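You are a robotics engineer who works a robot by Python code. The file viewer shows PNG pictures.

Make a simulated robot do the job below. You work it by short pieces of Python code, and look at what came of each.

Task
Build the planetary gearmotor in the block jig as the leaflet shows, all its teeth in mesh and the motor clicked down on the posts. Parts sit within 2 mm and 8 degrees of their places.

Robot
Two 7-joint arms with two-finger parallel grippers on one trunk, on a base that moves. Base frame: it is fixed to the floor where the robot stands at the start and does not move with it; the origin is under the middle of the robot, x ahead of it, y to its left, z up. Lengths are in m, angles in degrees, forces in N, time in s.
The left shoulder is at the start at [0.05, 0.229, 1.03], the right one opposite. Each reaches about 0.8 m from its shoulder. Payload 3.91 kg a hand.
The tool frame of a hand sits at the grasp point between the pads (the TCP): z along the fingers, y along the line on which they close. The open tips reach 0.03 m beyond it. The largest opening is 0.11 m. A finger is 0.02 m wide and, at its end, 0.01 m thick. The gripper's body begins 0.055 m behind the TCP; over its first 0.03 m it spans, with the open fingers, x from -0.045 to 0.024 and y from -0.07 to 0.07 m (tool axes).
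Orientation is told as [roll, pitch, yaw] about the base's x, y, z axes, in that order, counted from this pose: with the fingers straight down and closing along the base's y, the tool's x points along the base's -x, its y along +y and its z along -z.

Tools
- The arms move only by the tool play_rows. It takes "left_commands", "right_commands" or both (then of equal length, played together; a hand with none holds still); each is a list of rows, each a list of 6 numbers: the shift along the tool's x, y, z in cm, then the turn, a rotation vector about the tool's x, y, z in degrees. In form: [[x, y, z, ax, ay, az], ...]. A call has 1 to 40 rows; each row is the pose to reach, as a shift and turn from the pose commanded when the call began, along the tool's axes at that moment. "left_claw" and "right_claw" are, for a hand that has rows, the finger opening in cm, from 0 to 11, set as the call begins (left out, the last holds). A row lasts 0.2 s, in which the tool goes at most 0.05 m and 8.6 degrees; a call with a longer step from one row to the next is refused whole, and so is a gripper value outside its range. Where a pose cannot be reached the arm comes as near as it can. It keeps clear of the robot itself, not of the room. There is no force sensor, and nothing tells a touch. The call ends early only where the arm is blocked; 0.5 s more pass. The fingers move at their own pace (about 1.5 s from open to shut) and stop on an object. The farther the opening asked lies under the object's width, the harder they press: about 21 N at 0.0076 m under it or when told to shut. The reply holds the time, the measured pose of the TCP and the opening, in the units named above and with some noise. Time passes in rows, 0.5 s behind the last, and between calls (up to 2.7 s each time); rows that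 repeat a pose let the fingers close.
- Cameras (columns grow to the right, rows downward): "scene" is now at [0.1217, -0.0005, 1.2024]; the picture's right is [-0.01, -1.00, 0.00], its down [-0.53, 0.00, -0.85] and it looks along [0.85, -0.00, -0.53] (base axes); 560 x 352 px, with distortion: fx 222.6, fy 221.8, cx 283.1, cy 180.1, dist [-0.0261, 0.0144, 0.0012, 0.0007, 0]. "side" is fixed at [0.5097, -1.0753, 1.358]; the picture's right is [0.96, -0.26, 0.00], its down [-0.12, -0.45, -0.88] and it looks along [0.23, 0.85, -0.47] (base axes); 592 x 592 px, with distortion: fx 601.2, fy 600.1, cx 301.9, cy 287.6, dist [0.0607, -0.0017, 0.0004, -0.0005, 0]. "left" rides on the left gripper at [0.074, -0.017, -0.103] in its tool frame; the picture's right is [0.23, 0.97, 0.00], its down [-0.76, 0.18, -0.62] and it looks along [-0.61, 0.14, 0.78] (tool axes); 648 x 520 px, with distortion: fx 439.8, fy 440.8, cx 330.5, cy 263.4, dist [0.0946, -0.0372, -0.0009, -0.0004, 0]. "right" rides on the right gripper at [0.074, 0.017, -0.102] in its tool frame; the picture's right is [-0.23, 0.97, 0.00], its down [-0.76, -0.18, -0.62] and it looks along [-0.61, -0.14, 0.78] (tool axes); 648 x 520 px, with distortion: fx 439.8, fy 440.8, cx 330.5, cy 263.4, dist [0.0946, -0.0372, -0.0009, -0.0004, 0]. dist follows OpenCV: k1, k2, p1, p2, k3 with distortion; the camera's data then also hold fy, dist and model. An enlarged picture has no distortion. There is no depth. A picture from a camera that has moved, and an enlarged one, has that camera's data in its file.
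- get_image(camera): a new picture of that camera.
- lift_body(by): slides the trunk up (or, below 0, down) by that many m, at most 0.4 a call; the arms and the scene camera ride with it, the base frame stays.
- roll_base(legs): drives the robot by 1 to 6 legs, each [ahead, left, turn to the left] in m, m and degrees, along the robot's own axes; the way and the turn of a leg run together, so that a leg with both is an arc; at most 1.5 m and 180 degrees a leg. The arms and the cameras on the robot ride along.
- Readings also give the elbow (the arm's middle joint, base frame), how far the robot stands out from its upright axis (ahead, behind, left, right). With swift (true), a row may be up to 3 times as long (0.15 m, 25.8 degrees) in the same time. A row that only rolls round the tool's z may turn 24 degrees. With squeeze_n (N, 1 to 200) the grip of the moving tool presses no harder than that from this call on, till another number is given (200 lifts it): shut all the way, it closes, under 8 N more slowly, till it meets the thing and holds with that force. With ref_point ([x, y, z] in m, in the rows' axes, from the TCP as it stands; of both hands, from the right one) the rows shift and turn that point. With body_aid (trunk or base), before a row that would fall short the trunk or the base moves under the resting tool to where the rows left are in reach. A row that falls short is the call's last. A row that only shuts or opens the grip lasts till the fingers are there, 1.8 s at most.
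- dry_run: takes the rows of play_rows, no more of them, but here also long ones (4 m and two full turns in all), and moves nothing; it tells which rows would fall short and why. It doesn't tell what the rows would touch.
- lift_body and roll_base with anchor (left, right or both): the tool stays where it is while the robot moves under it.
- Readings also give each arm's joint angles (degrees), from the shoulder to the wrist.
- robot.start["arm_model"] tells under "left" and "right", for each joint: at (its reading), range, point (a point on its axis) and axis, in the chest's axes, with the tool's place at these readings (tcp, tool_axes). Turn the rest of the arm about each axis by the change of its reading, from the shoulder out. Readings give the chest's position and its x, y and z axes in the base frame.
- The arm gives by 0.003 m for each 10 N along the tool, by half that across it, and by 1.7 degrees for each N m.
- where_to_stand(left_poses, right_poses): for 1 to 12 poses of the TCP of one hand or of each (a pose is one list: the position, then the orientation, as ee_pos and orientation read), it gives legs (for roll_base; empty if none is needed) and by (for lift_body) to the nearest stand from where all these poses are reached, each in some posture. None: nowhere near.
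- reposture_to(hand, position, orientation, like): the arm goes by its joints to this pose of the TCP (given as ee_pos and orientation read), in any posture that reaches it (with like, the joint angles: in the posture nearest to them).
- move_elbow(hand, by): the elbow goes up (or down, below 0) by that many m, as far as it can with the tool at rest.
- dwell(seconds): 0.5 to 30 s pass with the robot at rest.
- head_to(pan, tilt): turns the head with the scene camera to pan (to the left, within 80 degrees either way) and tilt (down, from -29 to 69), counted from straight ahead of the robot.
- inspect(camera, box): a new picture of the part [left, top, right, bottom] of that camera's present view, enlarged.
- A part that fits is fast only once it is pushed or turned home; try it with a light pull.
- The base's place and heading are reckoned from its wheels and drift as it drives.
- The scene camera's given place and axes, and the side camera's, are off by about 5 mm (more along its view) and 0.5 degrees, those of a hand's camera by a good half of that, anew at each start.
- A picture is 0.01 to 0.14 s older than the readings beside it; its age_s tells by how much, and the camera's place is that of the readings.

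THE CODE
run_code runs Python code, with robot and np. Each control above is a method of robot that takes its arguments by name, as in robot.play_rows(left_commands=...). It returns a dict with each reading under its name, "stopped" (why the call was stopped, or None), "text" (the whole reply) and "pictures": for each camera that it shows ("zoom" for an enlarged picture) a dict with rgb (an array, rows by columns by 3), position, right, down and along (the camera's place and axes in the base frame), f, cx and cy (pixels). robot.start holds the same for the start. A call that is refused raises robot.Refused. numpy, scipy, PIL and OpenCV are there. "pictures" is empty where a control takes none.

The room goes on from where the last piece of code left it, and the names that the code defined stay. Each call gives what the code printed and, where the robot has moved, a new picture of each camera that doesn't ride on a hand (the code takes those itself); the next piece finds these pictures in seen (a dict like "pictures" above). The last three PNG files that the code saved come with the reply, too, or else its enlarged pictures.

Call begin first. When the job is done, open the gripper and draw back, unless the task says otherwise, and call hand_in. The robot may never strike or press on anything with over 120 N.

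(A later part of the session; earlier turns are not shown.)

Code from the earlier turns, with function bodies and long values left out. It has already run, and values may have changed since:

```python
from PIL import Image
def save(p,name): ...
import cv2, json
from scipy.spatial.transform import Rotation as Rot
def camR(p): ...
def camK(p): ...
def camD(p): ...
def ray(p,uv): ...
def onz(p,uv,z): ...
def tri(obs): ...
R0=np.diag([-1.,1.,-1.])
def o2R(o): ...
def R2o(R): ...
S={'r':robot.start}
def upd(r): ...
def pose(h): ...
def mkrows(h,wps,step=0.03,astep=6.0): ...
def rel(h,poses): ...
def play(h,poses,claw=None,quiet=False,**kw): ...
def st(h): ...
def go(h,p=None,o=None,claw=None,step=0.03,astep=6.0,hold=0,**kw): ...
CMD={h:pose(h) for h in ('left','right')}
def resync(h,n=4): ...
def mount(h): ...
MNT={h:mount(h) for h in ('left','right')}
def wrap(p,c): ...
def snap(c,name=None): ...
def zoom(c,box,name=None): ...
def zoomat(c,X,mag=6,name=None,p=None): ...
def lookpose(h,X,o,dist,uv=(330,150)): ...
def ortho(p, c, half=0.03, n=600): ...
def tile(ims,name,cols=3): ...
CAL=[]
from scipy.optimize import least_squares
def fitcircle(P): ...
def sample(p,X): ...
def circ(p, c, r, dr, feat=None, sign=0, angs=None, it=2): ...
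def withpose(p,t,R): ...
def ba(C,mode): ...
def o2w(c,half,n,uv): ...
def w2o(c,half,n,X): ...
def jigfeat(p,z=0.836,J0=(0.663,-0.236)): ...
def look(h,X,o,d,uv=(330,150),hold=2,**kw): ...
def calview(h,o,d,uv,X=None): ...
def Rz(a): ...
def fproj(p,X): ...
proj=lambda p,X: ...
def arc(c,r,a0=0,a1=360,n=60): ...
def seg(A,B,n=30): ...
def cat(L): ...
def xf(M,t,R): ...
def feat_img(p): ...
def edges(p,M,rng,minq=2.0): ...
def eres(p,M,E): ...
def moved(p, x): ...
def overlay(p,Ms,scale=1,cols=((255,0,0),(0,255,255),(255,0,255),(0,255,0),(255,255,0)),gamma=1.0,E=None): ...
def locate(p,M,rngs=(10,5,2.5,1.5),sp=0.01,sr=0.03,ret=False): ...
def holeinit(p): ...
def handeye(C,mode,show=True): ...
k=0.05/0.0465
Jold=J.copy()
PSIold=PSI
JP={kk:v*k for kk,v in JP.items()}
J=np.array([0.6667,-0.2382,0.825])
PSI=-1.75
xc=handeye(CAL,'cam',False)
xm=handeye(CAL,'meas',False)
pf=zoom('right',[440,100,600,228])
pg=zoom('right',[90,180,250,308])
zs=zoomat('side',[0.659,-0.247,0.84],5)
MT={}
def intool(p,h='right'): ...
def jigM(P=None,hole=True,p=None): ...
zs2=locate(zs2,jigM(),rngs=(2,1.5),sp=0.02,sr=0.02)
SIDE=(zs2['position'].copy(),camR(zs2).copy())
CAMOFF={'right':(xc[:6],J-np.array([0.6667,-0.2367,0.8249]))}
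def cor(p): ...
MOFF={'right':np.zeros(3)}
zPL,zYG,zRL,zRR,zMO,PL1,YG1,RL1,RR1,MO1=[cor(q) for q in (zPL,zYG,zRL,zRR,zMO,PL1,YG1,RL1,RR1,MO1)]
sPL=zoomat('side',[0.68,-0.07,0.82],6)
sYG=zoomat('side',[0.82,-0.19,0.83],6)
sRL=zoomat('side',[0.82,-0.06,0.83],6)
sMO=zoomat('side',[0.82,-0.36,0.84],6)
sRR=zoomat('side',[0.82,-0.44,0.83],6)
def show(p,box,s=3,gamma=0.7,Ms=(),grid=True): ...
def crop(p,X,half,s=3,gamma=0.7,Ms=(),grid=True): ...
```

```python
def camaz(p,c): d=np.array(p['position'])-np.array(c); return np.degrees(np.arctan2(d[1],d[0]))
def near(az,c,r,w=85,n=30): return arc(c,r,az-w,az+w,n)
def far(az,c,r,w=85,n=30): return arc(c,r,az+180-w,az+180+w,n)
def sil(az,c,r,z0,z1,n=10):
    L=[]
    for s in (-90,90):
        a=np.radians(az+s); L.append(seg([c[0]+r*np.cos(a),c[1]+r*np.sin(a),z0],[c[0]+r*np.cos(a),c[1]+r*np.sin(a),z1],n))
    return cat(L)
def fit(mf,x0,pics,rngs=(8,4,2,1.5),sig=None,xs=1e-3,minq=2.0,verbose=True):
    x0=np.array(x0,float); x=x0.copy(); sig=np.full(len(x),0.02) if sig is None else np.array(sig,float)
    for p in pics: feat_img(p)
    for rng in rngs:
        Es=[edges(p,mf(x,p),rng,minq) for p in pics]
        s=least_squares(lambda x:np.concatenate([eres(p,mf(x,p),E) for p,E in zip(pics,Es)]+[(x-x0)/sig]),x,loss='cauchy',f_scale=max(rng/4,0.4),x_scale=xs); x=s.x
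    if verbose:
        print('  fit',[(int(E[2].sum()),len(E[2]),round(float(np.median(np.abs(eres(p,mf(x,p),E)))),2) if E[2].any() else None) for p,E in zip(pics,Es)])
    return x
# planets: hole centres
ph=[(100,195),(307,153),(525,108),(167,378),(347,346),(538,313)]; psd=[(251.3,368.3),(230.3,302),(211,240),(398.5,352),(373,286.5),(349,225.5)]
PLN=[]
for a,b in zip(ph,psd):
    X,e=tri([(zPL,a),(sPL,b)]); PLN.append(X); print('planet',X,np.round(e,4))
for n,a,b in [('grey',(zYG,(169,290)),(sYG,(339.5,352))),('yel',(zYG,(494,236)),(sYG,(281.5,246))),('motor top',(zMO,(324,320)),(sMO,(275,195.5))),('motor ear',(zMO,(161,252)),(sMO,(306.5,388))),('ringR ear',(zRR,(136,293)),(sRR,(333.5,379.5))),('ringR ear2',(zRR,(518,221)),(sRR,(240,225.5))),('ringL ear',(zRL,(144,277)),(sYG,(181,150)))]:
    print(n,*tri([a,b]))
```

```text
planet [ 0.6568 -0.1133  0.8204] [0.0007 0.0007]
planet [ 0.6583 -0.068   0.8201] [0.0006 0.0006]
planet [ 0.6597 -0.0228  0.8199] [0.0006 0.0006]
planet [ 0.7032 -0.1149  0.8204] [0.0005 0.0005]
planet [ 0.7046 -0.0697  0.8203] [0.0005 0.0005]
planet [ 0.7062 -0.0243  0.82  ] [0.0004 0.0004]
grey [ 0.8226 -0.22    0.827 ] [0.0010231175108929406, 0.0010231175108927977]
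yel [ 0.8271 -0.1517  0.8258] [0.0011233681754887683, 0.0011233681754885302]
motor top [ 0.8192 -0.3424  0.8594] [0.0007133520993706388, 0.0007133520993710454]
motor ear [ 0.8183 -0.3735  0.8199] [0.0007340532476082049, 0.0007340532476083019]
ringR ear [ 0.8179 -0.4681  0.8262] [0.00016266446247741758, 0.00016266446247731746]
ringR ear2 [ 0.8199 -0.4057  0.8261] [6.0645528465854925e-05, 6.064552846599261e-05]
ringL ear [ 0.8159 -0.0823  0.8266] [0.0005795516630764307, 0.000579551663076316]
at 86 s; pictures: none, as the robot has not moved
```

```python
def polar(p,c,r0,r1,nr=60,na=1440):
    a=np.radians(np.arange(na)*360/na); rr=np.linspace(r0,r1,nr)
    X=np.stack([c[0]+np.outer(rr,np.cos(a)),c[1]+np.outer(rr,np.sin(a)),np.full((nr,na),c[2])],-1)
    return np.nan_to_num(sample(p,X))
def spec(P,top=4):
    F=P.mean(2).mean(0); S_=np.fft.rfft(F-F.mean()); k=np.argsort(-np.abs(S_[8:80]))[:top]+8
    return [(int(i),round(float(np.abs(S_[i])/len(F)),2),round(float(-np.degrees(np.angle(S_[i]))/i),2)) for i in k]
def ringM(x,p,D=None):
    c=x[:3]; yaw=x[3]*1000; ro,de,re,rh,H=x[4:9]; az=camaz(p,c); L=[]
    L+=[arc(c,ro,yaw+90+15,yaw+270-15,40),arc(c,ro,yaw-90+15,yaw+90-15,40)]
    for s in (90,-90):
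        e=c+de*np.array([np.cos(np.radians(yaw+s)),np.sin(np.radians(yaw+s)),0]); L+=[arc(e,rh,n=20),arc(e,re,yaw+s-120,yaw+s+120,24)]
    L.append(near(az,c-[0,0,H],ro,70,30))
    return cat(L)
ims=[]
RING={}
for n,pz,ps_,c in (('R',zRR,sRR,[0.8189,-0.4369,0.8262]),('L',zRL,sRL,[0.817,-0.051,0.8264])):
    x0=np.r_[c,-0.0018,0.025,0.0312,0.0056,0.0026,0.012]
    xa=fit(ringM,x0,[pz],rngs=(12,6,3,2),sig=[.01,.01,1e-5,.01,.002,.002,.002,.002,.002],minq=1.0); xb=fit(ringM,x0,[ps_],sig=[.01,.01,1e-5,.01,.002,.002,.002,.002,.002],minq=1.0); print(n,xa*1000,xb*1000); RING[n]=xa
    ims+=[overlay(pz,[ringM(xa,pz)],gamma=0.5),overlay(ps_,[ringM(xb,ps_)],gamma=0.5)]
    P=polar(pz,xa[:3],0.0195,0.0215); print(spec(P))
for X,a in zip(PLN,ph):
    c=onz(zPL,a,0.8202); print(spec(polar(zPL,c,0.006,0.0078)))
tile(ims,'a.png',2)
```

```text
fit [(197, 198, 0.07)]
  fit [(193, 198, 0.09)]
R [ 818.8876 -436.9219  826.2      -1.8073   26.2516   31.2885    5.8336    2.8309   11.9638] [ 818.9895 -436.9437  826.2      -1.6945   26.21     31.132     5.8237    2.7611   11.9223]
[(41, 2.08, 3.0), (42, 1.85, 2.69), (44, 0.78, -2.27), (40, 0.63, 3.13)]
  fit [(197, 198, 0.09)]
  fit [(196, 198, 0.09)]
L [816.3195 -50.9992 826.4     -1.7675  26.2655  31.3      5.8283   2.8532  -0.01  ] [817.4403 -50.7108 826.4     -1.6988  26.0983  30.9192   5.7873   2.6844  11.8921]
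[(41, 2.14, 2.78), (42, 2.02, 2.3), (40, 0.93, 3.15), (44, 0.49, -2.12)]
[(15, 6.78, -5.83), (16, 2.43, 3.24), (30, 1.93, -5.88), (45, 1.25, 2.15)]
[(15, 5.15, 5.49), (14, 3.22, 4.18), (16, 1.56, -5.71), (29, 0.8, 3.89)]
[(15, 5.78, -8.06), (14, 2.3, -8.36), (30, 1.21, 4.02), (44, 1.09, 3.59)]
[(15, 8.6, -5.81), (14, 8.21, -4.83), (16, 6.67, 4.39), (13, 3.63, -2.32)]
[(15, 10.16, 5.23), (14, 8.55, 7.05), (16, 6.16, -7.61), (30, 2.86, 5.22)]
[(14, 9.42, -9.17), (15, 7.91, -8.27), (16, 6.88, 4.73), (13, 4.15, -10.05)]
at 86 s; pictures: a.png
```

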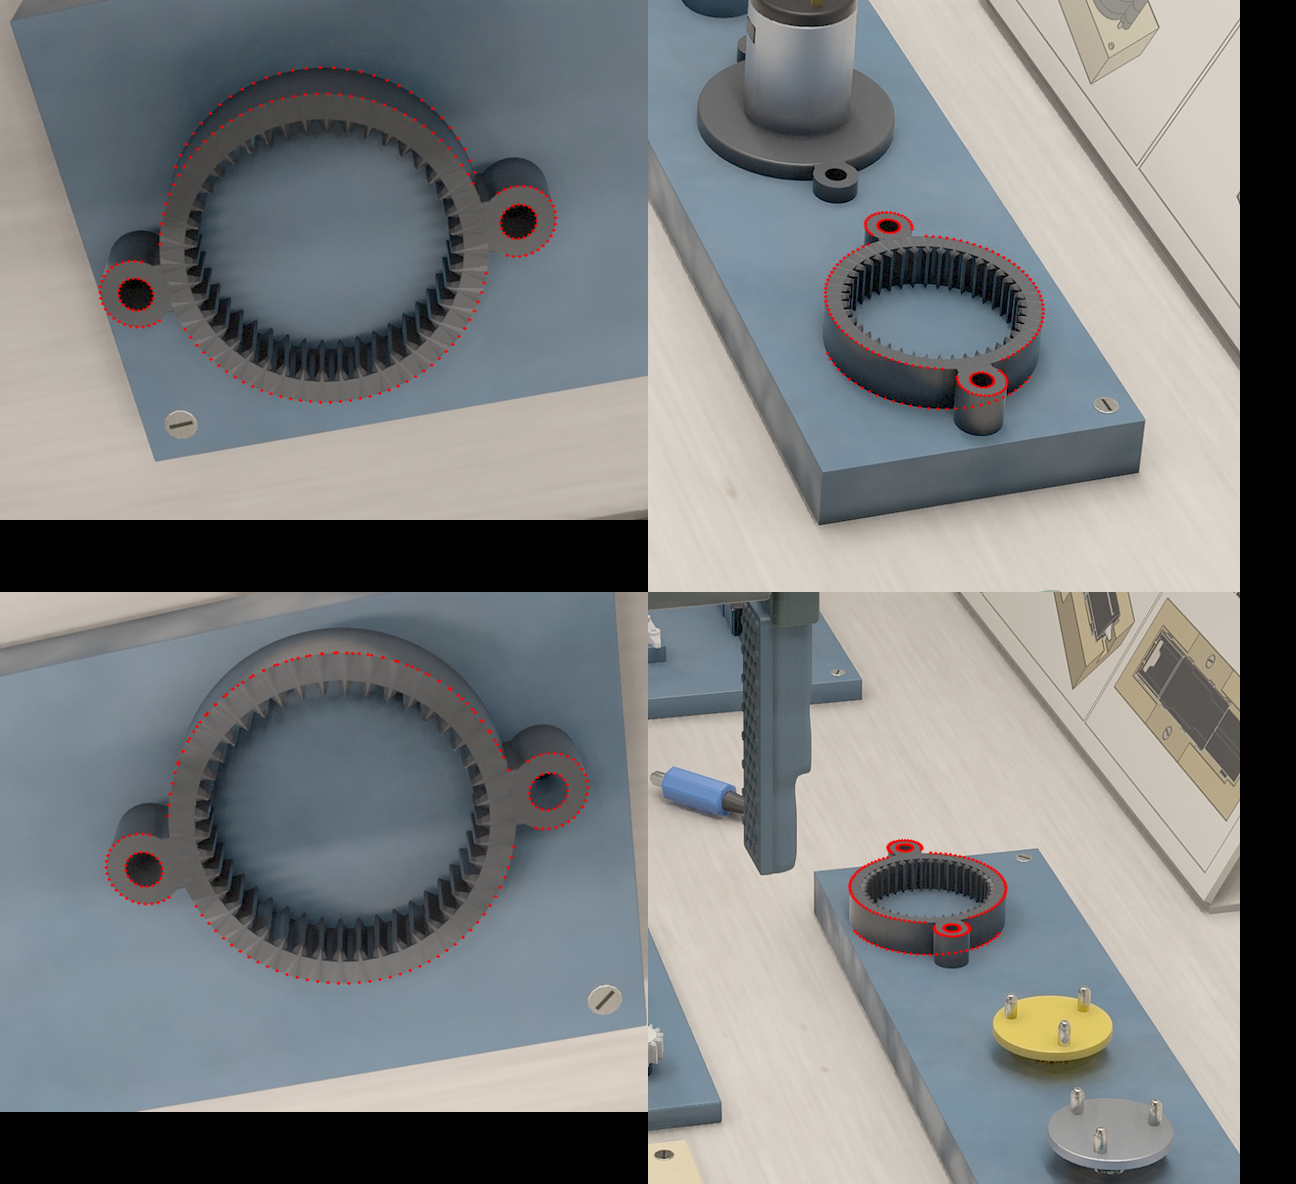

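```python
go('right',[0.60,-0.47,1.08],[0,0,-90])
B0=np.array([0.672,0.155,0.812])
p=look('left',B0,[0,0,0],0.22,hold=4); print(S['r']['text']); zB=zoomat('left',B0,2.2,'a.png',p)
sB=zoomat('side',B0,6,'b.png')
```

```text
right t=88.3 [ 0.6002 -0.4689  1.0825] [0.1, -0.3, -89.9] w 0.1102 err mm [0.2 1.1 2.5]
left t=91.2 [0.6577 0.1533 0.908 ] [-0.1, -0.1, 0.1] w 0.11 err mm [-1.3 -0.8 -1.5]
time: 91.2
left_ee_pos: [0.6577, 0.1533, 0.908]
left_orientation: [-0.1, -0.1, 0.1]
left_gripper_width: 0.11
left_joint angles: [99.5, 51.3, -109.2, 114.5, -89.5, 76.8, -118.2]
left_elbow: [0.502, 0.4005, 1.1698]
right_ee_pos: [0.6, -0.469, 1.0824]
right_orientation: [0.1, -0.4, -89.9]
right_gripper_width: 0.1102
right_joint angles: [117.9, 84.0, -94.0, 112.2, -78.1, 110.8, -59.4]
right_elbow: [0.3495, -0.5945, 1.1615]
left joints allow a turn about the tool's z of: [50.0, -290.0]
trunk travel left (down, up): [-0.361, 0.142]
robot x, y, heading: [0.2495, -0.0628, 0.3]
stands out: [0.457, 0.295, 0.526, 0.595]
chest position: [0.2493, -0.0595, 1.1376]
chest axes: [[1.0, 0.0074, 0.0], [-0.0074, 1.0, 0.0], [0.0, 0.0, 1.0]]
head pan, tilt: [-22.0, 41.9]
at 91 s; pictures: scene, side, a.png, b.png
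```

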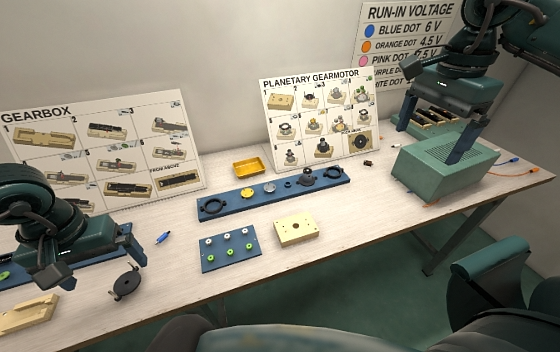

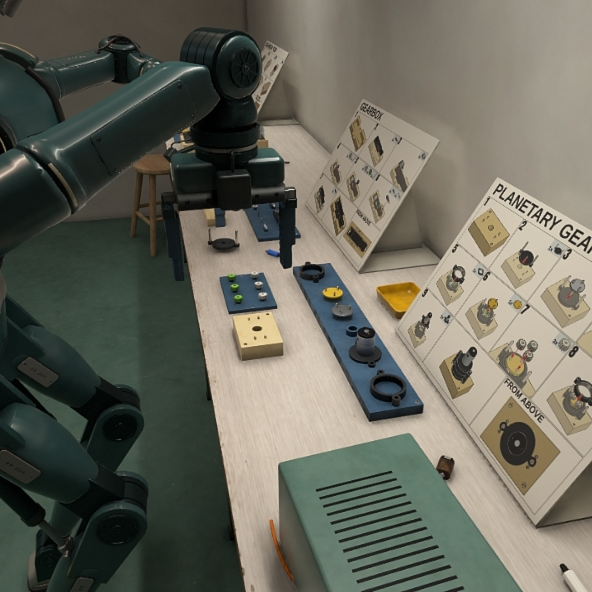

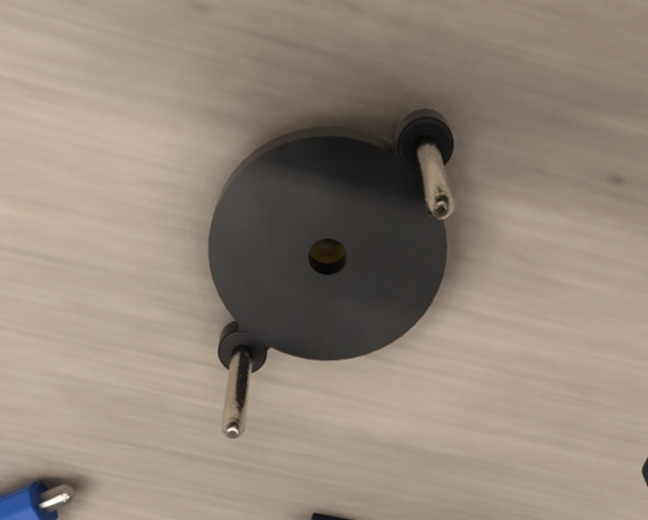

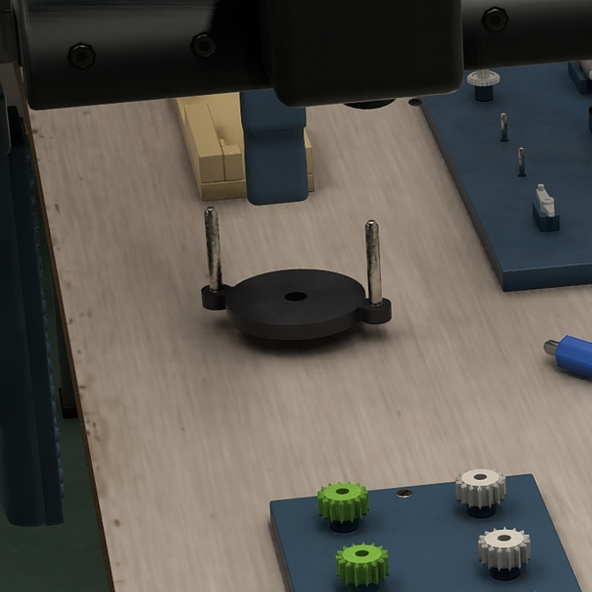

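```python
go('left',[0.65,0.05,0.96],[0,0,0])
v3=[([0,0,0],0.20,(330,170)),([0,-22,0],0.22,(330,170)),([-22,0,0],0.23,(330,170)),([0,0,45],0.20,(330,170)),([0,0,90],0.19,(330,170)),([0,18,90],0.22,(330,170)),([0,0,90],0.25,(330,130)),([0,0,135],0.20,(330,170)),([0,0,180],0.20,(330,170)),([0,0,225],0.20,(330,170)),([0,0,268],0.19,(330,170)),([0,-25,268],0.24,(330,170)),([-20,0,268],0.24,(330,170))]
L=[]
for o,d,uv in v3:
    t=lookpose('left',J,o,d,uv); R=o2R(o); L.append((t,R))
    print(o,t,min((t+R@np.array([0,s*0.06,0.03]))[2] for s in (-1,1)))
print(robot.dry_run(left_commands=rel('left',L[:9]))['text'][:900])
```

```text
left t=92.5 [0.6491 0.0502 0.9586] [0.2, -0.1, -0.2] w 0.11 err mm [-0.9  0.2 -1.4]
[0, 0, 0] [ 0.6541 -0.2391  0.9005] 0.8705475938285457
[0, -22, 0] [ 0.6119 -0.2411  0.9036] 0.8758039252887359
[-22, 0, 0] [ 0.641  -0.2034  0.9213] 0.8710562078550899
[0, 0, 45] [ 0.6584 -0.2477  0.9005] 0.8705475938285457
[0, 0, 90] [ 0.6666 -0.2464  0.8916] 0.8616117510824398
[0, 18, 90] [ 0.6696 -0.2296  0.9204] 0.8919124652582623
[0, 0, 90] [ 0.6681 -0.2538  0.954 ] 0.9239533648740028
[0, 0, 135] [ 0.6762 -0.2465  0.9005] 0.8705475938285457
[0, 0, 180] [ 0.6793 -0.2373  0.9005] 0.8705475938285457
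[0, 0, 225] [ 0.675  -0.2287  0.9005] 0.8705475938285457
[0, 0, 268] [ 0.6671 -0.23    0.8916] 0.8616117510824398
[0, -25, 268] [ 0.6645 -0.1638  0.9131] 0.8859506083789034
[-20, 0, 268] [ 0.7012 -0.2093  0.9312] 0.8825244110711898
every row is in reach
at 92 s; pictures: scene, side
```

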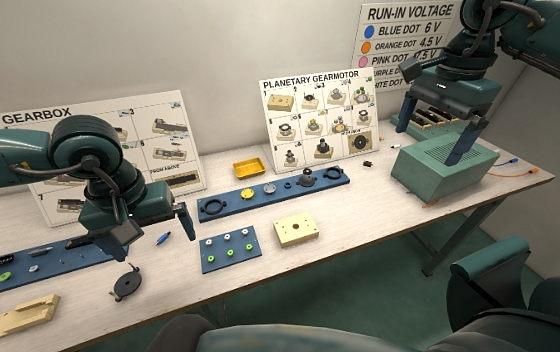

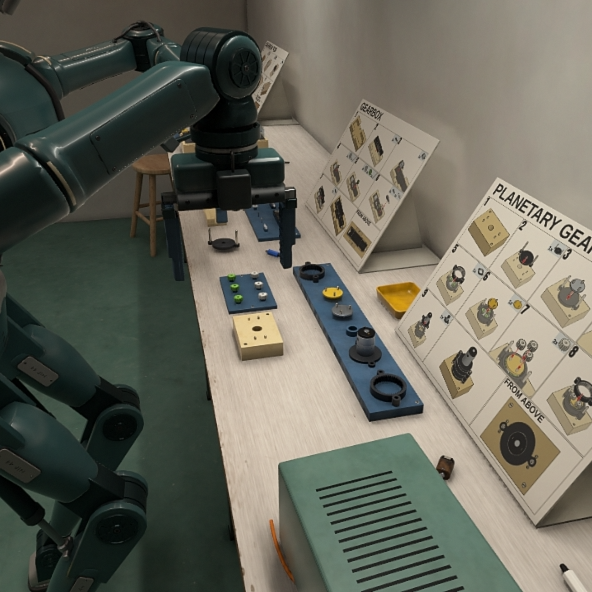

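```python
n0=len(CAL)
go('left',[0.65,-0.2,0.94],[0,0,0])
for o,d,uv in v3:
    calview('left',o,d,uv)
    if S['r']['stopped']: break
print(S['r']['text'])
CL=CAL[n0:]
for c in CL: c['L']=locate(holeinit(c['z']),jigM(),rngs=(14,8,4,2,1.5)); print(c['L']['q'],end=' ')
print()
xcL=handeye(CL,'cam',False); xmL=handeye(CL,'meas',False); xkL=handeye(CL,'cmd',True)
```

```text
left t=94.7 [ 0.6475 -0.2001  0.939 ] [0.2, 0.0, -0.3] w 0.11 err mm [-2.5 -0.1 -1. ]
left t=96.1 [ 0.6521 -0.2386  0.9018] [0.1, -0.1, -0.3] w 0.11 err mm [-2.   0.5  1.3]
left t=98.0 [ 0.6099 -0.2417  0.903 ] [-0.3, -21.9, -0.1] w 0.11 err mm [-2.  -0.6 -0.6]
left t=100.3 [ 0.6396 -0.2057  0.9201] [-21.9, -0.2, 0.1] w 0.11 err mm [-1.4 -2.3 -1.2]
left t=103.2 [ 0.6567 -0.2479  0.9012] [-0.1, -0.1, 44.6] w 0.11 err mm [-1.7 -0.2  0.7]
left t=105.9 [ 0.6652 -0.2476  0.8907] [0.1, -0.1, 89.8] w 0.11 err mm [-1.4 -1.2 -0.9]
left t=107.6 [ 0.6685 -0.2305  0.921 ] [-0.1, 17.9, 89.9] w 0.11 err mm [-1.1 -0.9  0.6]
left t=109.3 [ 0.6655 -0.254   0.9531] [-0.1, 0.0, 89.8] w 0.11 err mm [-2.6 -0.2 -0.9]
left t=112.0 [ 0.6739 -0.2471  0.9005] [-0.1, 0.0, 134.7] w 0.11 err mm [-2.3 -0.6 -0. ]
left t=114.7 [ 0.6789 -0.2385  0.9005] [0.1, 0.2, 179.8] w 0.11 err mm [-0.4 -1.2 -0. ]
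left t=117.4 [ 0.6752 -0.2292  0.9024] [0.3, 0.2, -135.3] w 0.11 err mm [ 0.2 -0.5  1.9]
left t=120.1 [ 0.6645 -0.232   0.8924] [0.2, 0.2, -92.1] w 0.11 err mm [-2.6 -2.   0.8]
left t=122.2 [ 0.6632 -0.1644  0.9128] [0.3, -24.8, -92.2] w 0.11 err mm [-1.3 -0.6 -0.3]
left t=124.1 [ 0.6968 -0.2084  0.9302] [-19.0, -1.2, -92.0] w 0.11 err mm [-4.4  0.9 -1. ]
time: 124.1
left_ee_pos: [0.6968, -0.2084, 0.9302]
left_orientation: [-19.0, -1.2, -92.0]
left_gripper_width: 0.11
left_joint angles: [90.0, -23.9, -100.4, 32.4, -65.2, 95.0, 143.1]
left_elbow: [0.5739, 0.0317, 1.1341]
left hand out of reach, approached as far as the arm can: row 6 (row 6: joint 2 at its end (1 is at the shoulder); short by 0.003 m and 2.0 degrees)
right_ee_pos: [0.5998, -0.469, 1.0821]
right_orientation: [0.1, -0.4, -89.9]
right_gripper_width: 0.1102
right_joint angles: [123.7, 83.9, -100.3, 112.2, -77.8, 110.1, -59.5]
right_elbow: [0.3474, -0.5953, 1.1642]
left joints allow a turn about the tool's z of: [310.0, -30.0]
trunk travel left (down, up): [-0.361, 0.142]
robot x, y, heading: [0.2495, -0.0628, 0.3]
stands out: [0.565, 0.295, 0.296, 0.596]
chest position: [0.2486, -0.06, 1.139]
chest axes: [[1.0, 0.0074, 0.0002], [-0.0074, 1.0, 0.0], [-0.0002, 0.0, 1.0]]
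head pan, tilt: [-22.0, 41.9]
(194, 0.2) (207, 0.1) (208, 0.09) (194, 0.2) (190, 0.2) (209, 0.15) (210, 0.11) (212, 0.12) (190, 0.21) (216, 0.11) (212, 0.13) (202, 0.07) (221, 0.11) 
cam mount mm [-3.0068  0.192  -5.1596] deg [0.1123 0.1779 0.1762] J [ 0.6667 -0.2391  0.8257] rot [-0.0165 -0.0559  0.3222] scale -0.004253353847524013 
 rms [0.6488 0.4557 0.7084 0.0774 0.1845 0.0809] sd [0.4552 0.6272 1.6517 0.8445 2.6429 3.0813 0.1429 0.1537 0.7049 0.8246 0.8883 3.9708 7.0487]
meas mount mm [-1.7955 -0.0294 -0.269 ] deg [0.1418 0.4352 0.0821] J [ 0.6666 -0.2381  0.826 ] rot [-0.0322 -0.0764  0.5203] scale -0.01829174145021278 
 rms [0.6028 0.6468 0.557  0.1071 0.1708 0.0738] sd [0.4437 0.6195 1.6288 0.8341 2.6087 3.039  0.141  0.1517 0.697  0.8131 0.8763 3.9177 6.9509]
 mount t [ 0.0748 -0.0206 -0.1034]
cmd mount mm [-1.041   0.5681 -4.9876] deg [0.082  0.1727 0.5651] J [ 0.6681 -0.2373  0.8258] rot [0.0452 0.0732 0.172 ] scale 0.004367214336042281 
 rms [0.5671 0.5146 0.4756 0.271  0.2344 0.1293] sd [0.536  0.727  1.9259 0.9898 3.0875 3.6027 0.1672 0.1791 0.8124 0.9643 1.0378 4.6417 8.2385]
 mount t [ 0.0774 -0.0204 -0.1074]
[[ 0.92 -0.22 -0.17 -0.06 -0.26  0.05]
 [ 0.25  0.42  0.21  0.35 -0.19  0.01]
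 [-0.23  0.51  0.78  0.08 -0.08 -0.29]
 [ 0.39 -0.06  0.16  0.06  0.17  0.17]
 [ 0.21  0.56  0.72 -0.02 -0.05  0.18]
 [-0.83 -0.96 -0.51 -0.12 -0.49 -0.14]
 [ 0.04 -1.03 -0.42 -0.05  0.1  -0.02]
 [ 0.3   0.13  0.57 -0.21  0.12  0.05]
 [-0.27 -0.41 -0.23 -0.03  0.11 -0.02]
 [-1.02  0.32 -0.42 -0.24 -0.06  0.17]
 [-0.06  0.53 -0.79 -0.15  0.16 -0.  ]
 [-0.58 -0.06  0.26 -0.35 -0.02 -0.08]
 [ 0.88  0.28 -0.17  0.74  0.52 -0.09]]
at 124 s; pictures: scene, side, 222_zoom.png, 225_zoom.png, 228_zoom.png
```

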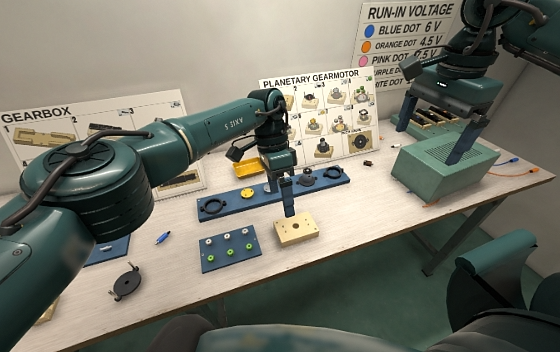

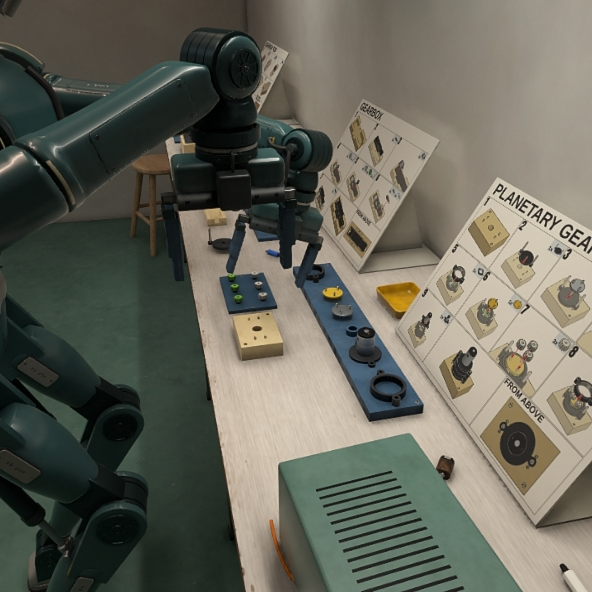

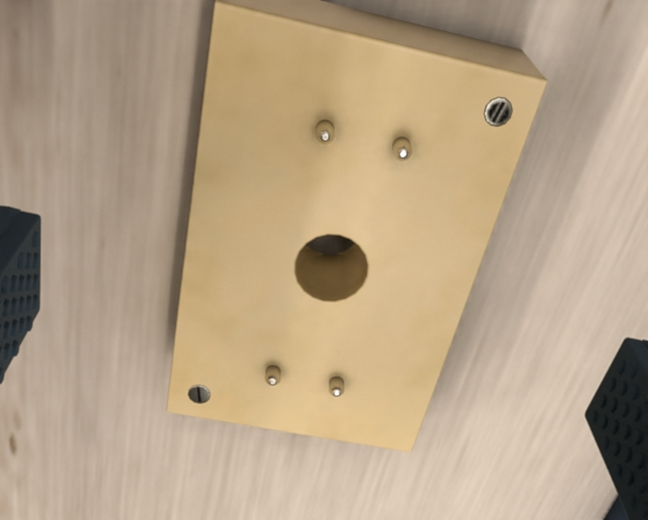

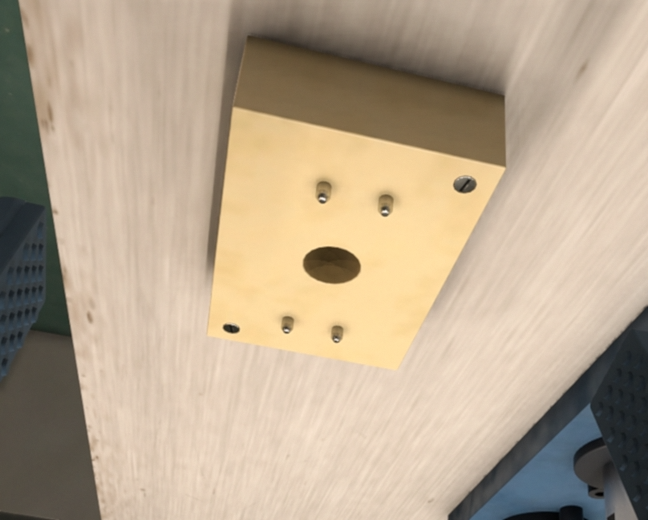

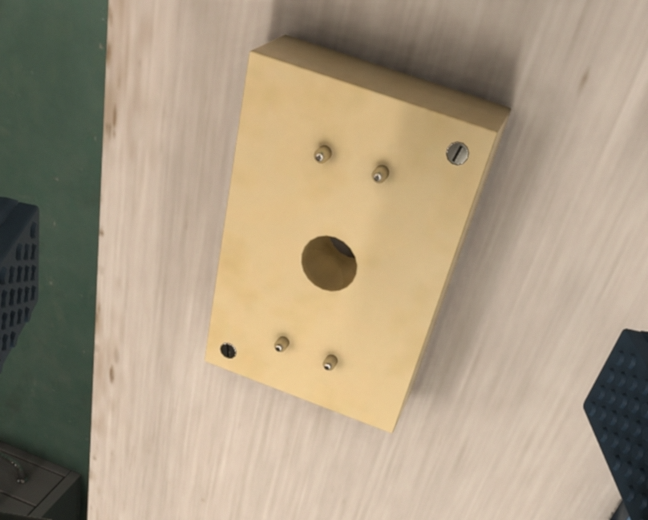

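```python
def handeye2(C,mode):
    def src(c):
        p=c['z']
        if mode=='cam': return p['raw']['position'],camR(p['raw'])
        tt,RR=c['cmd'] if mode=='cmd' else p['hand'][c['h']]; return tt+RR@MNT[c['h']][0],RR@MNT[c['h']][1]
    def res(x):
        e=[]
        for c in C:
            t,R=src(c); t=t+R@x[:3]; R=R@Rot.from_rotvec(x[3:6]).as_matrix()
            L=c['L']; Jc=camR(L).T@(J-L['position']); RJ=R@camR(L).T
            e.append(np.r_[(t+R@Jc-J-x[6:9])*1000,np.degrees(Rot.from_matrix(RJ@Rot.from_rotvec(x[9:12]).as_matrix().T).as_rotvec())*3])
        return np.r_[np.concatenate(e),x[6:9]*1000*(0.7 if mode=='cmd' else 1.5),np.degrees(x[9:12])*(3 if mode=='cmd' else 10)]
    s=least_squares(res,np.zeros(12),x_scale=1e-3); x=s.x; h=C[0]['h']
    print(mode,'mount',(MNT[h][0]+MNT[h][1]@x[:3])*1000,'deg',np.degrees(x[3:6]),'Joff',x[6:9]*1000,'rot',np.degrees(x[9:12]),'rms',s.fun[:-6].reshape(-1,6).std(0)); return x
xcL=handeye2(CL,'cam'); xmL=handeye2(CL,'meas'); xkL=handeye2(CL[:-1],'cmd')
MT['left']=(MNT['left'][0]+MNT['left'][1]@xmL[:3],MNT['left'][1]@Rot.from_rotvec(xmL[3:6]).as_matrix()); CAMOFF['left']=(xcL[:6],-xcL[6:9]); MOFF['left']=-xmL[6:9]
def play(h,poses,claw=None,quiet=False,**kw):
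    r=None
    for i in range(0,len(poses),40):
        ch=poses[i:i+40]
        a={h+'_commands':rel(h,ch)}
        if claw is not None and i==0: a[h+'_claw']=claw
        r=upd(robot.play_rows(**a,**kw))
        if r['stopped'] or 'out of reach' in r['text']:
            print('STOPPED',r['stopped']); print(r['text']); CMD[h]=pose(h); raise RuntimeError('move stopped')
        CMD[h]=(np.array(ch[-1][0],float),ch[-1][1])
    if not quiet: st(h)
    return r
go('left',[0.66,-0.16,0.95],[0,0,268],hold=3)
go('left',[0.66,-0.05,0.95],[0,0,130],hold=3)
go('left',[0.66,0.13,0.93],[0,0,0],hold=3)
go('left',[0.66,0.15,0.91],[0,0,-28],hold=3)
pf=zoom('left',[440,180,600,308]); pg=zoom('left',[110,100,270,228])
tile([overlay(pf,[],gamma=0.5),overlay(pg,[],gamma=0.5),snap('left')['rgb']],'a.png')
```

```text
cam mount [  77.7807  -21.9571 -107.7014] deg [ 0.1303 -0.0066  0.4018] Joff [ 0.0431 -0.8385  0.2138] rot [-0.0093 -0.0429  0.0201] rms [0.683  0.3975 0.721  0.2472 0.585  0.2365]
meas mount [  76.6223  -20.1432 -106.2595] deg [0.1707 0.1333 0.4485] Joff [-0.0698  0.0038  0.2447] rot [-0.0179 -0.0621  0.0303] rms [0.6061 0.6405 0.7031 0.3626 0.5652 0.21  ]
cmd mount [  76.7814  -20.0781 -106.5364] deg [0.1588 0.1626 0.5176] Joff [1.2124 0.8074 0.5623] rot [-0.0298  0.0293  0.1895] rms [0.5015 0.5715 0.4847 0.4256 0.5579 0.412 ]
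left t=125.6 [ 0.6568 -0.1587  0.9482] [1.2, -1.3, -91.8] w 0.11 err mm [-3.2  1.3 -1.8]
left t=130.9 [ 0.6553 -0.0477  0.9441] [0.3, 1.6, 130.4] w 0.11 err mm [-4.7  2.3 -5.9]
left t=136.0 [0.6568 0.1306 0.9202] [-1.5, -0.9, 0.2] w 0.11 err mm [-3.2  0.6 -9.8]
left t=137.7 [0.6556 0.1516 0.9   ] [-0.7, -1.5, -28.0] w 0.11 err mm [ -4.4   1.6 -10. ]
at 138 s; pictures: scene, side, a.png
```

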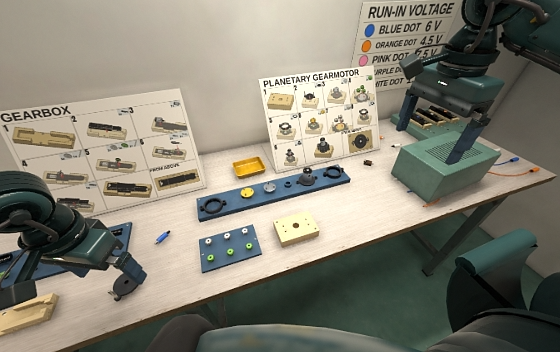

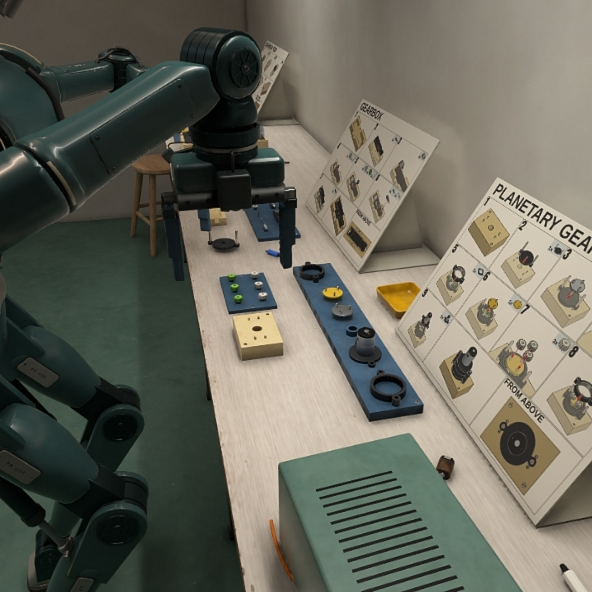

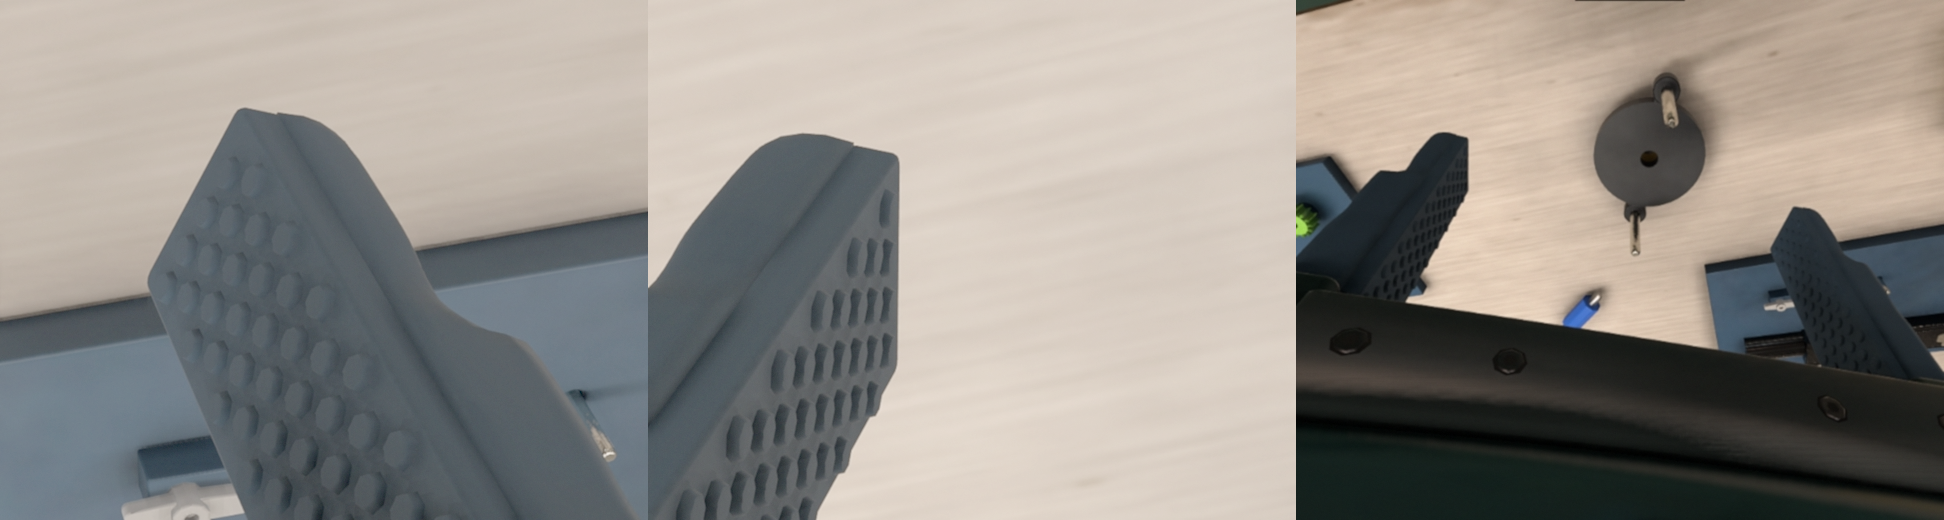

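```python
def rebase(h,n=4):
    P=[];Q=[]; p0,Rc=CMD[h]
    for i in range(n):
        d=np.array([[0.003,0,0],[0,0.003,0],[-0.003,0,0],[0,-0.003,0]][i%4])
        go(h,p0+d,hold=1,quiet=True); p,R=pose(h); P.append(p+MOFF[h]-d); Q.append(R)
    go(h,p0,quiet=True); CMD[h]=(np.mean(P,0),Rot.from_matrix(Q).mean().as_matrix()); print(np.array(P)*1000)
rebase('left')
for p,uvs,y in ((pf,[(243,107),(147,282)],0.055),(pg,[(899-648,155),(897-648,365)],-0.055)):
    for uv in uvs:
        o,d=ray(intool(p,'left'),uv); print(' on z=30',(o+d*(0.03-o[2])/d[2])*1000)
go('left',[0.665,0.152,0.90],[0,0,-28],hold=3)
zB=zoomat('left',B0,2.2); sB=zoomat('side',B0,6)
hb=circ(zB,onz(zB,proj(zB,B0)[0],0.813),0.024,0.008,sign=1,it=3); print(hb)
print(tri([(zB,proj(zB,hb[0])[0]),(sB,(296,296))]))
tile([zB['rgb'],show(sB,[180,180,420,360],3,0.6)],'a.png',2)
```

```text
[[656.0698 152.2962 899.3553]
 [656.5698 149.8962 898.4553]
 [656.0698 151.1962 901.1553]
 [656.1698 151.1962 899.6553]]
 on z=30 [ 9.444  56.8592 30.    ]
 on z=30 [-10.2126  56.6282  30.    ]
 on z=30 [  9.7714 -55.8354  30.    ]
 on z=30 [ -9.3255 -55.8601  30.    ]
left t=141.9 [0.6642 0.1501 0.9007] [0.0, -0.1, -28.0] w 0.11 err mm [-0.8 -1.9  0.7]
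(array([0.6702, 0.1542, 0.813 ]), np.float64(0.02634425365033058), np.float64(0.0004243864581934112), np.float64(0.9111111111111111))
(array([0.6718, 0.1541, 0.8125]), [0.0012650127155447951, 0.0012650127155446264])
at 142 s; pictures: scene, side, a.png
```

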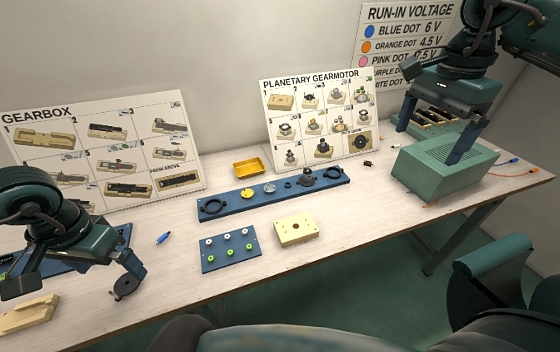

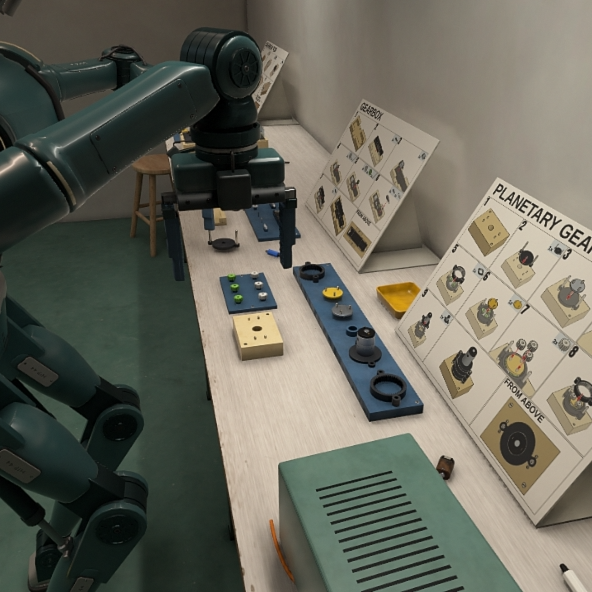

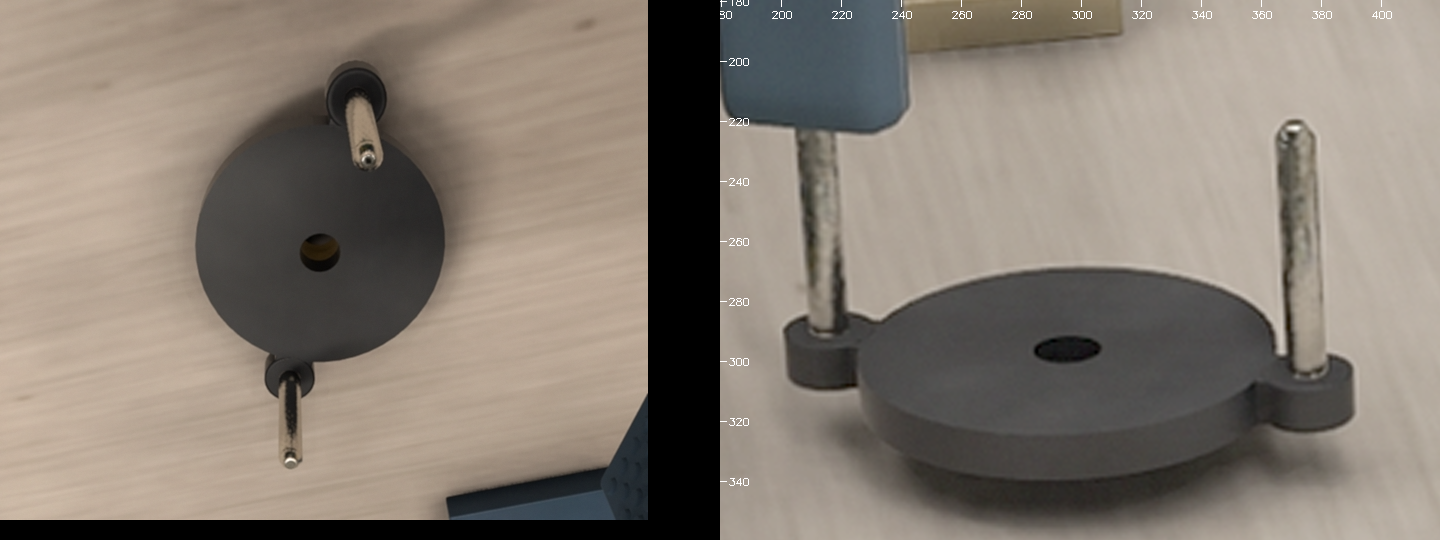

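```python
MT['left']=(MT['left'][0]-np.array([0,0.0004,0]),MT['left'][1])
def PR(x): return Rot.from_rotvec([x[3],x[4],0]).as_matrix()@Rot.from_rotvec([0,0,x[5]]).as_matrix()
def posed(local):
    def mf(x,p):
        R=PR(x); cp=R.T@(np.array(p['position'])-x[:3]); return xf(local(cp,x[6:]),np.array(x[:3]),R)
    return mf
def azl(cp,c): return np.degrees(np.arctan2(cp[1]-c[1],cp[0]-c[0]))
def keepM(M,mask): return M[0][mask],M[1][mask]
BP=dict(ro=0.02625,de=0.03125,re=0.0058,rh=0.0043,H=0.006,rp=0.0025,hp=0.033)
def baseL(cp,g):
    P=dict(BP); P.update(dict(zip(['ro','de','re','rh','H','rp'],g))); o=np.zeros(3)
    L=[arc(o,P['ro'],105,255,40),arc(o,P['ro'],-75,75,40),arc(o,P['rh'],n=24),near(azl(cp,o),o-[0,0,P['H']],P['ro'],75,40)]
    for s in (1,-1):
        e=np.array([0,s*P['de'],0]); L+=[arc(e,P['re'],s*90-115,s*90+115,24),sil(azl(cp,e),e,P['rp'],0.003,0.028,16)]
    return cat(L)
baseM=posed(baseL)
e1=onz(zB,(356,97),0.8125); e2=onz(zB,(289,377),0.8125); c=(e1+e2)/2; yaw=np.arctan2(*(e1-e2)[[1,0]])-np.pi/2; print(c,np.degrees(yaw),np.linalg.norm(e1-e2))
x=fit(baseM,np.r_[c,0,0,yaw],[zB],sig=[.005]*3+[.003,.003,.1],minq=1); print(x[:3],np.degrees(x[3:6])); xB=x
x2=fit(baseM,np.r_[0.6718,0.1541,0.8125,0,0,yaw,0.02625,0.03125,0.0058,0.0043,0.006,0.0025],[sB],sig=[.005,.005,.001,.003,.003,.1]+[.002]*6,minq=1); print(x2*1000,np.degrees(x2[5]))
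x3=fit(baseM,np.r_[x,0.02625,0.03125,0.0058,0.0043,0.006,0.0025],[zB],sig=[.005,.005,.0001,.003,.003,.1]+[.002]*6,minq=1); print(x3*1000)
tile([overlay(zB,[baseM(x,zB)],gamma=0.6),show(sB,[180,180,420,360],3,0.6,[baseM(x2,sB)])],'a.png',2)
```

```text
[0.6704 0.1542 0.8125] 63.19021259651602 0.06252761353115355
  fit [(250, 256, 0.19)]
[0.6713 0.1541 0.8115] [-0.0704 -0.0631 63.1224]
  fit [(246, 256, 0.1)]
[ 672.7438  155.0512  812.5759   -2.8058    0.3986 1105.2318   25.9871   31.0704    5.7348    4.0898    6.0082    2.434 ] 63.3251196107595
  fit [(250, 256, 0.12)]
[ 671.322   154.0608  811.512    -0.4546   -0.5097 1103.2551   26.2324   31.4218    5.8062    4.2193    6.208     2.5047]
at 142 s; pictures: a.png
```

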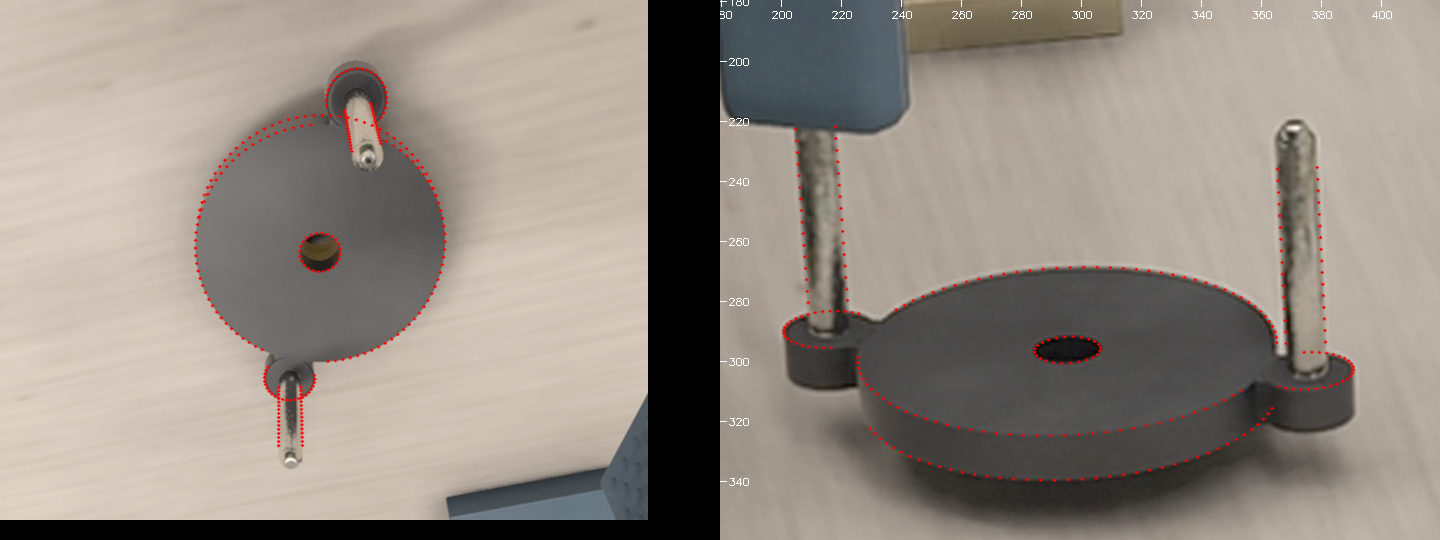

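```python
def handof(p):
    t,R=MT[p['cam']]; Rh=camR(p)@R.T; return np.array(p['position'])-Rh@t,Rh
def inhand(p,x):
    th,Rh=handof(p); return Rh.T@(x[:3]-th),Rh.T@PR(x)
def xfrom(t,R):
    z=R[:,2]; ax=np.cross([0,0,1],z); s=np.linalg.norm(ax); rv=ax/(s+1e-12)*np.arctan2(s,z[2]); Y=Rot.from_rotvec(rv).as_matrix().T@R
    return np.r_[t,rv[:2],np.arctan2(Y[1,0],Y[0,0])]
def fromhand(p,G):
    th,Rh=handof(p); return xfrom(th+Rh@G[0],Rh@G[1])
def px(x): return 'xyz '+str(np.round(x[:3]*1000,2))+' tilt/yaw '+str(np.round(np.degrees(x[3:6]),2))
def pG(G): return 'in hand '+str(np.round(G[0]*1000,2))+' rot '+str(np.round(np.degrees(xfrom(G[0],R0@G[1])[3:]),2))
def nudge(h,d=(0,0,0),yaw=0,rv=None,about=None,**kw):
    p,R=CMD[h]; Q=Rz(yaw) if rv is None else Rot.from_rotvec(rv).as_matrix()
    a=p if about is None else np.array(about)
    return go(h,a+Q@(p-a)+np.array(d),Q@R,**kw)
p=snap('left'); print('tray corner',onz(p,(410,265),0.806))
go('left',[xB[0],xB[1],0.875],[0,0,-26.9],claw=7.5,hold=3)
go('left',[xB[0],xB[1],0.848],step=0.01,hold=2)
z=zoomat('left',xB[:3],1.6); x=fit(baseM,xB,[z],rngs=(14,8,4,2),sig=[.005]*3+[.003,.003,.1],minq=1); print(px(x),pG(inhand(z,x)))
tile([overlay(z,[baseM(x,z)],gamma=0.6),zoomat('side',B0,6)['rgb']],'a.png')
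```

```text
tray corner [0.755  0.1718 0.806 ]
left t=142.8 [0.6718 0.1537 0.874 ] [0.0, -0.1, -27.0] w 0.0748 err mm [ 0.5 -0.4 -1. ]
left t=143.9 [0.6705 0.1528 0.8474] [0.0, -0.1, -26.9] w 0.0748 err mm [-0.8 -1.3 -0.6]
  fit [(254, 256, 0.2)]
xyz [670.77 154.68 812.46] tilt/yaw [-0.08 -0.09 63.17] in hand [ 0.9   1.15 34.99] rot [-0.01 -0.02 90.06]
at 144 s; pictures: scene, side, a.png
```

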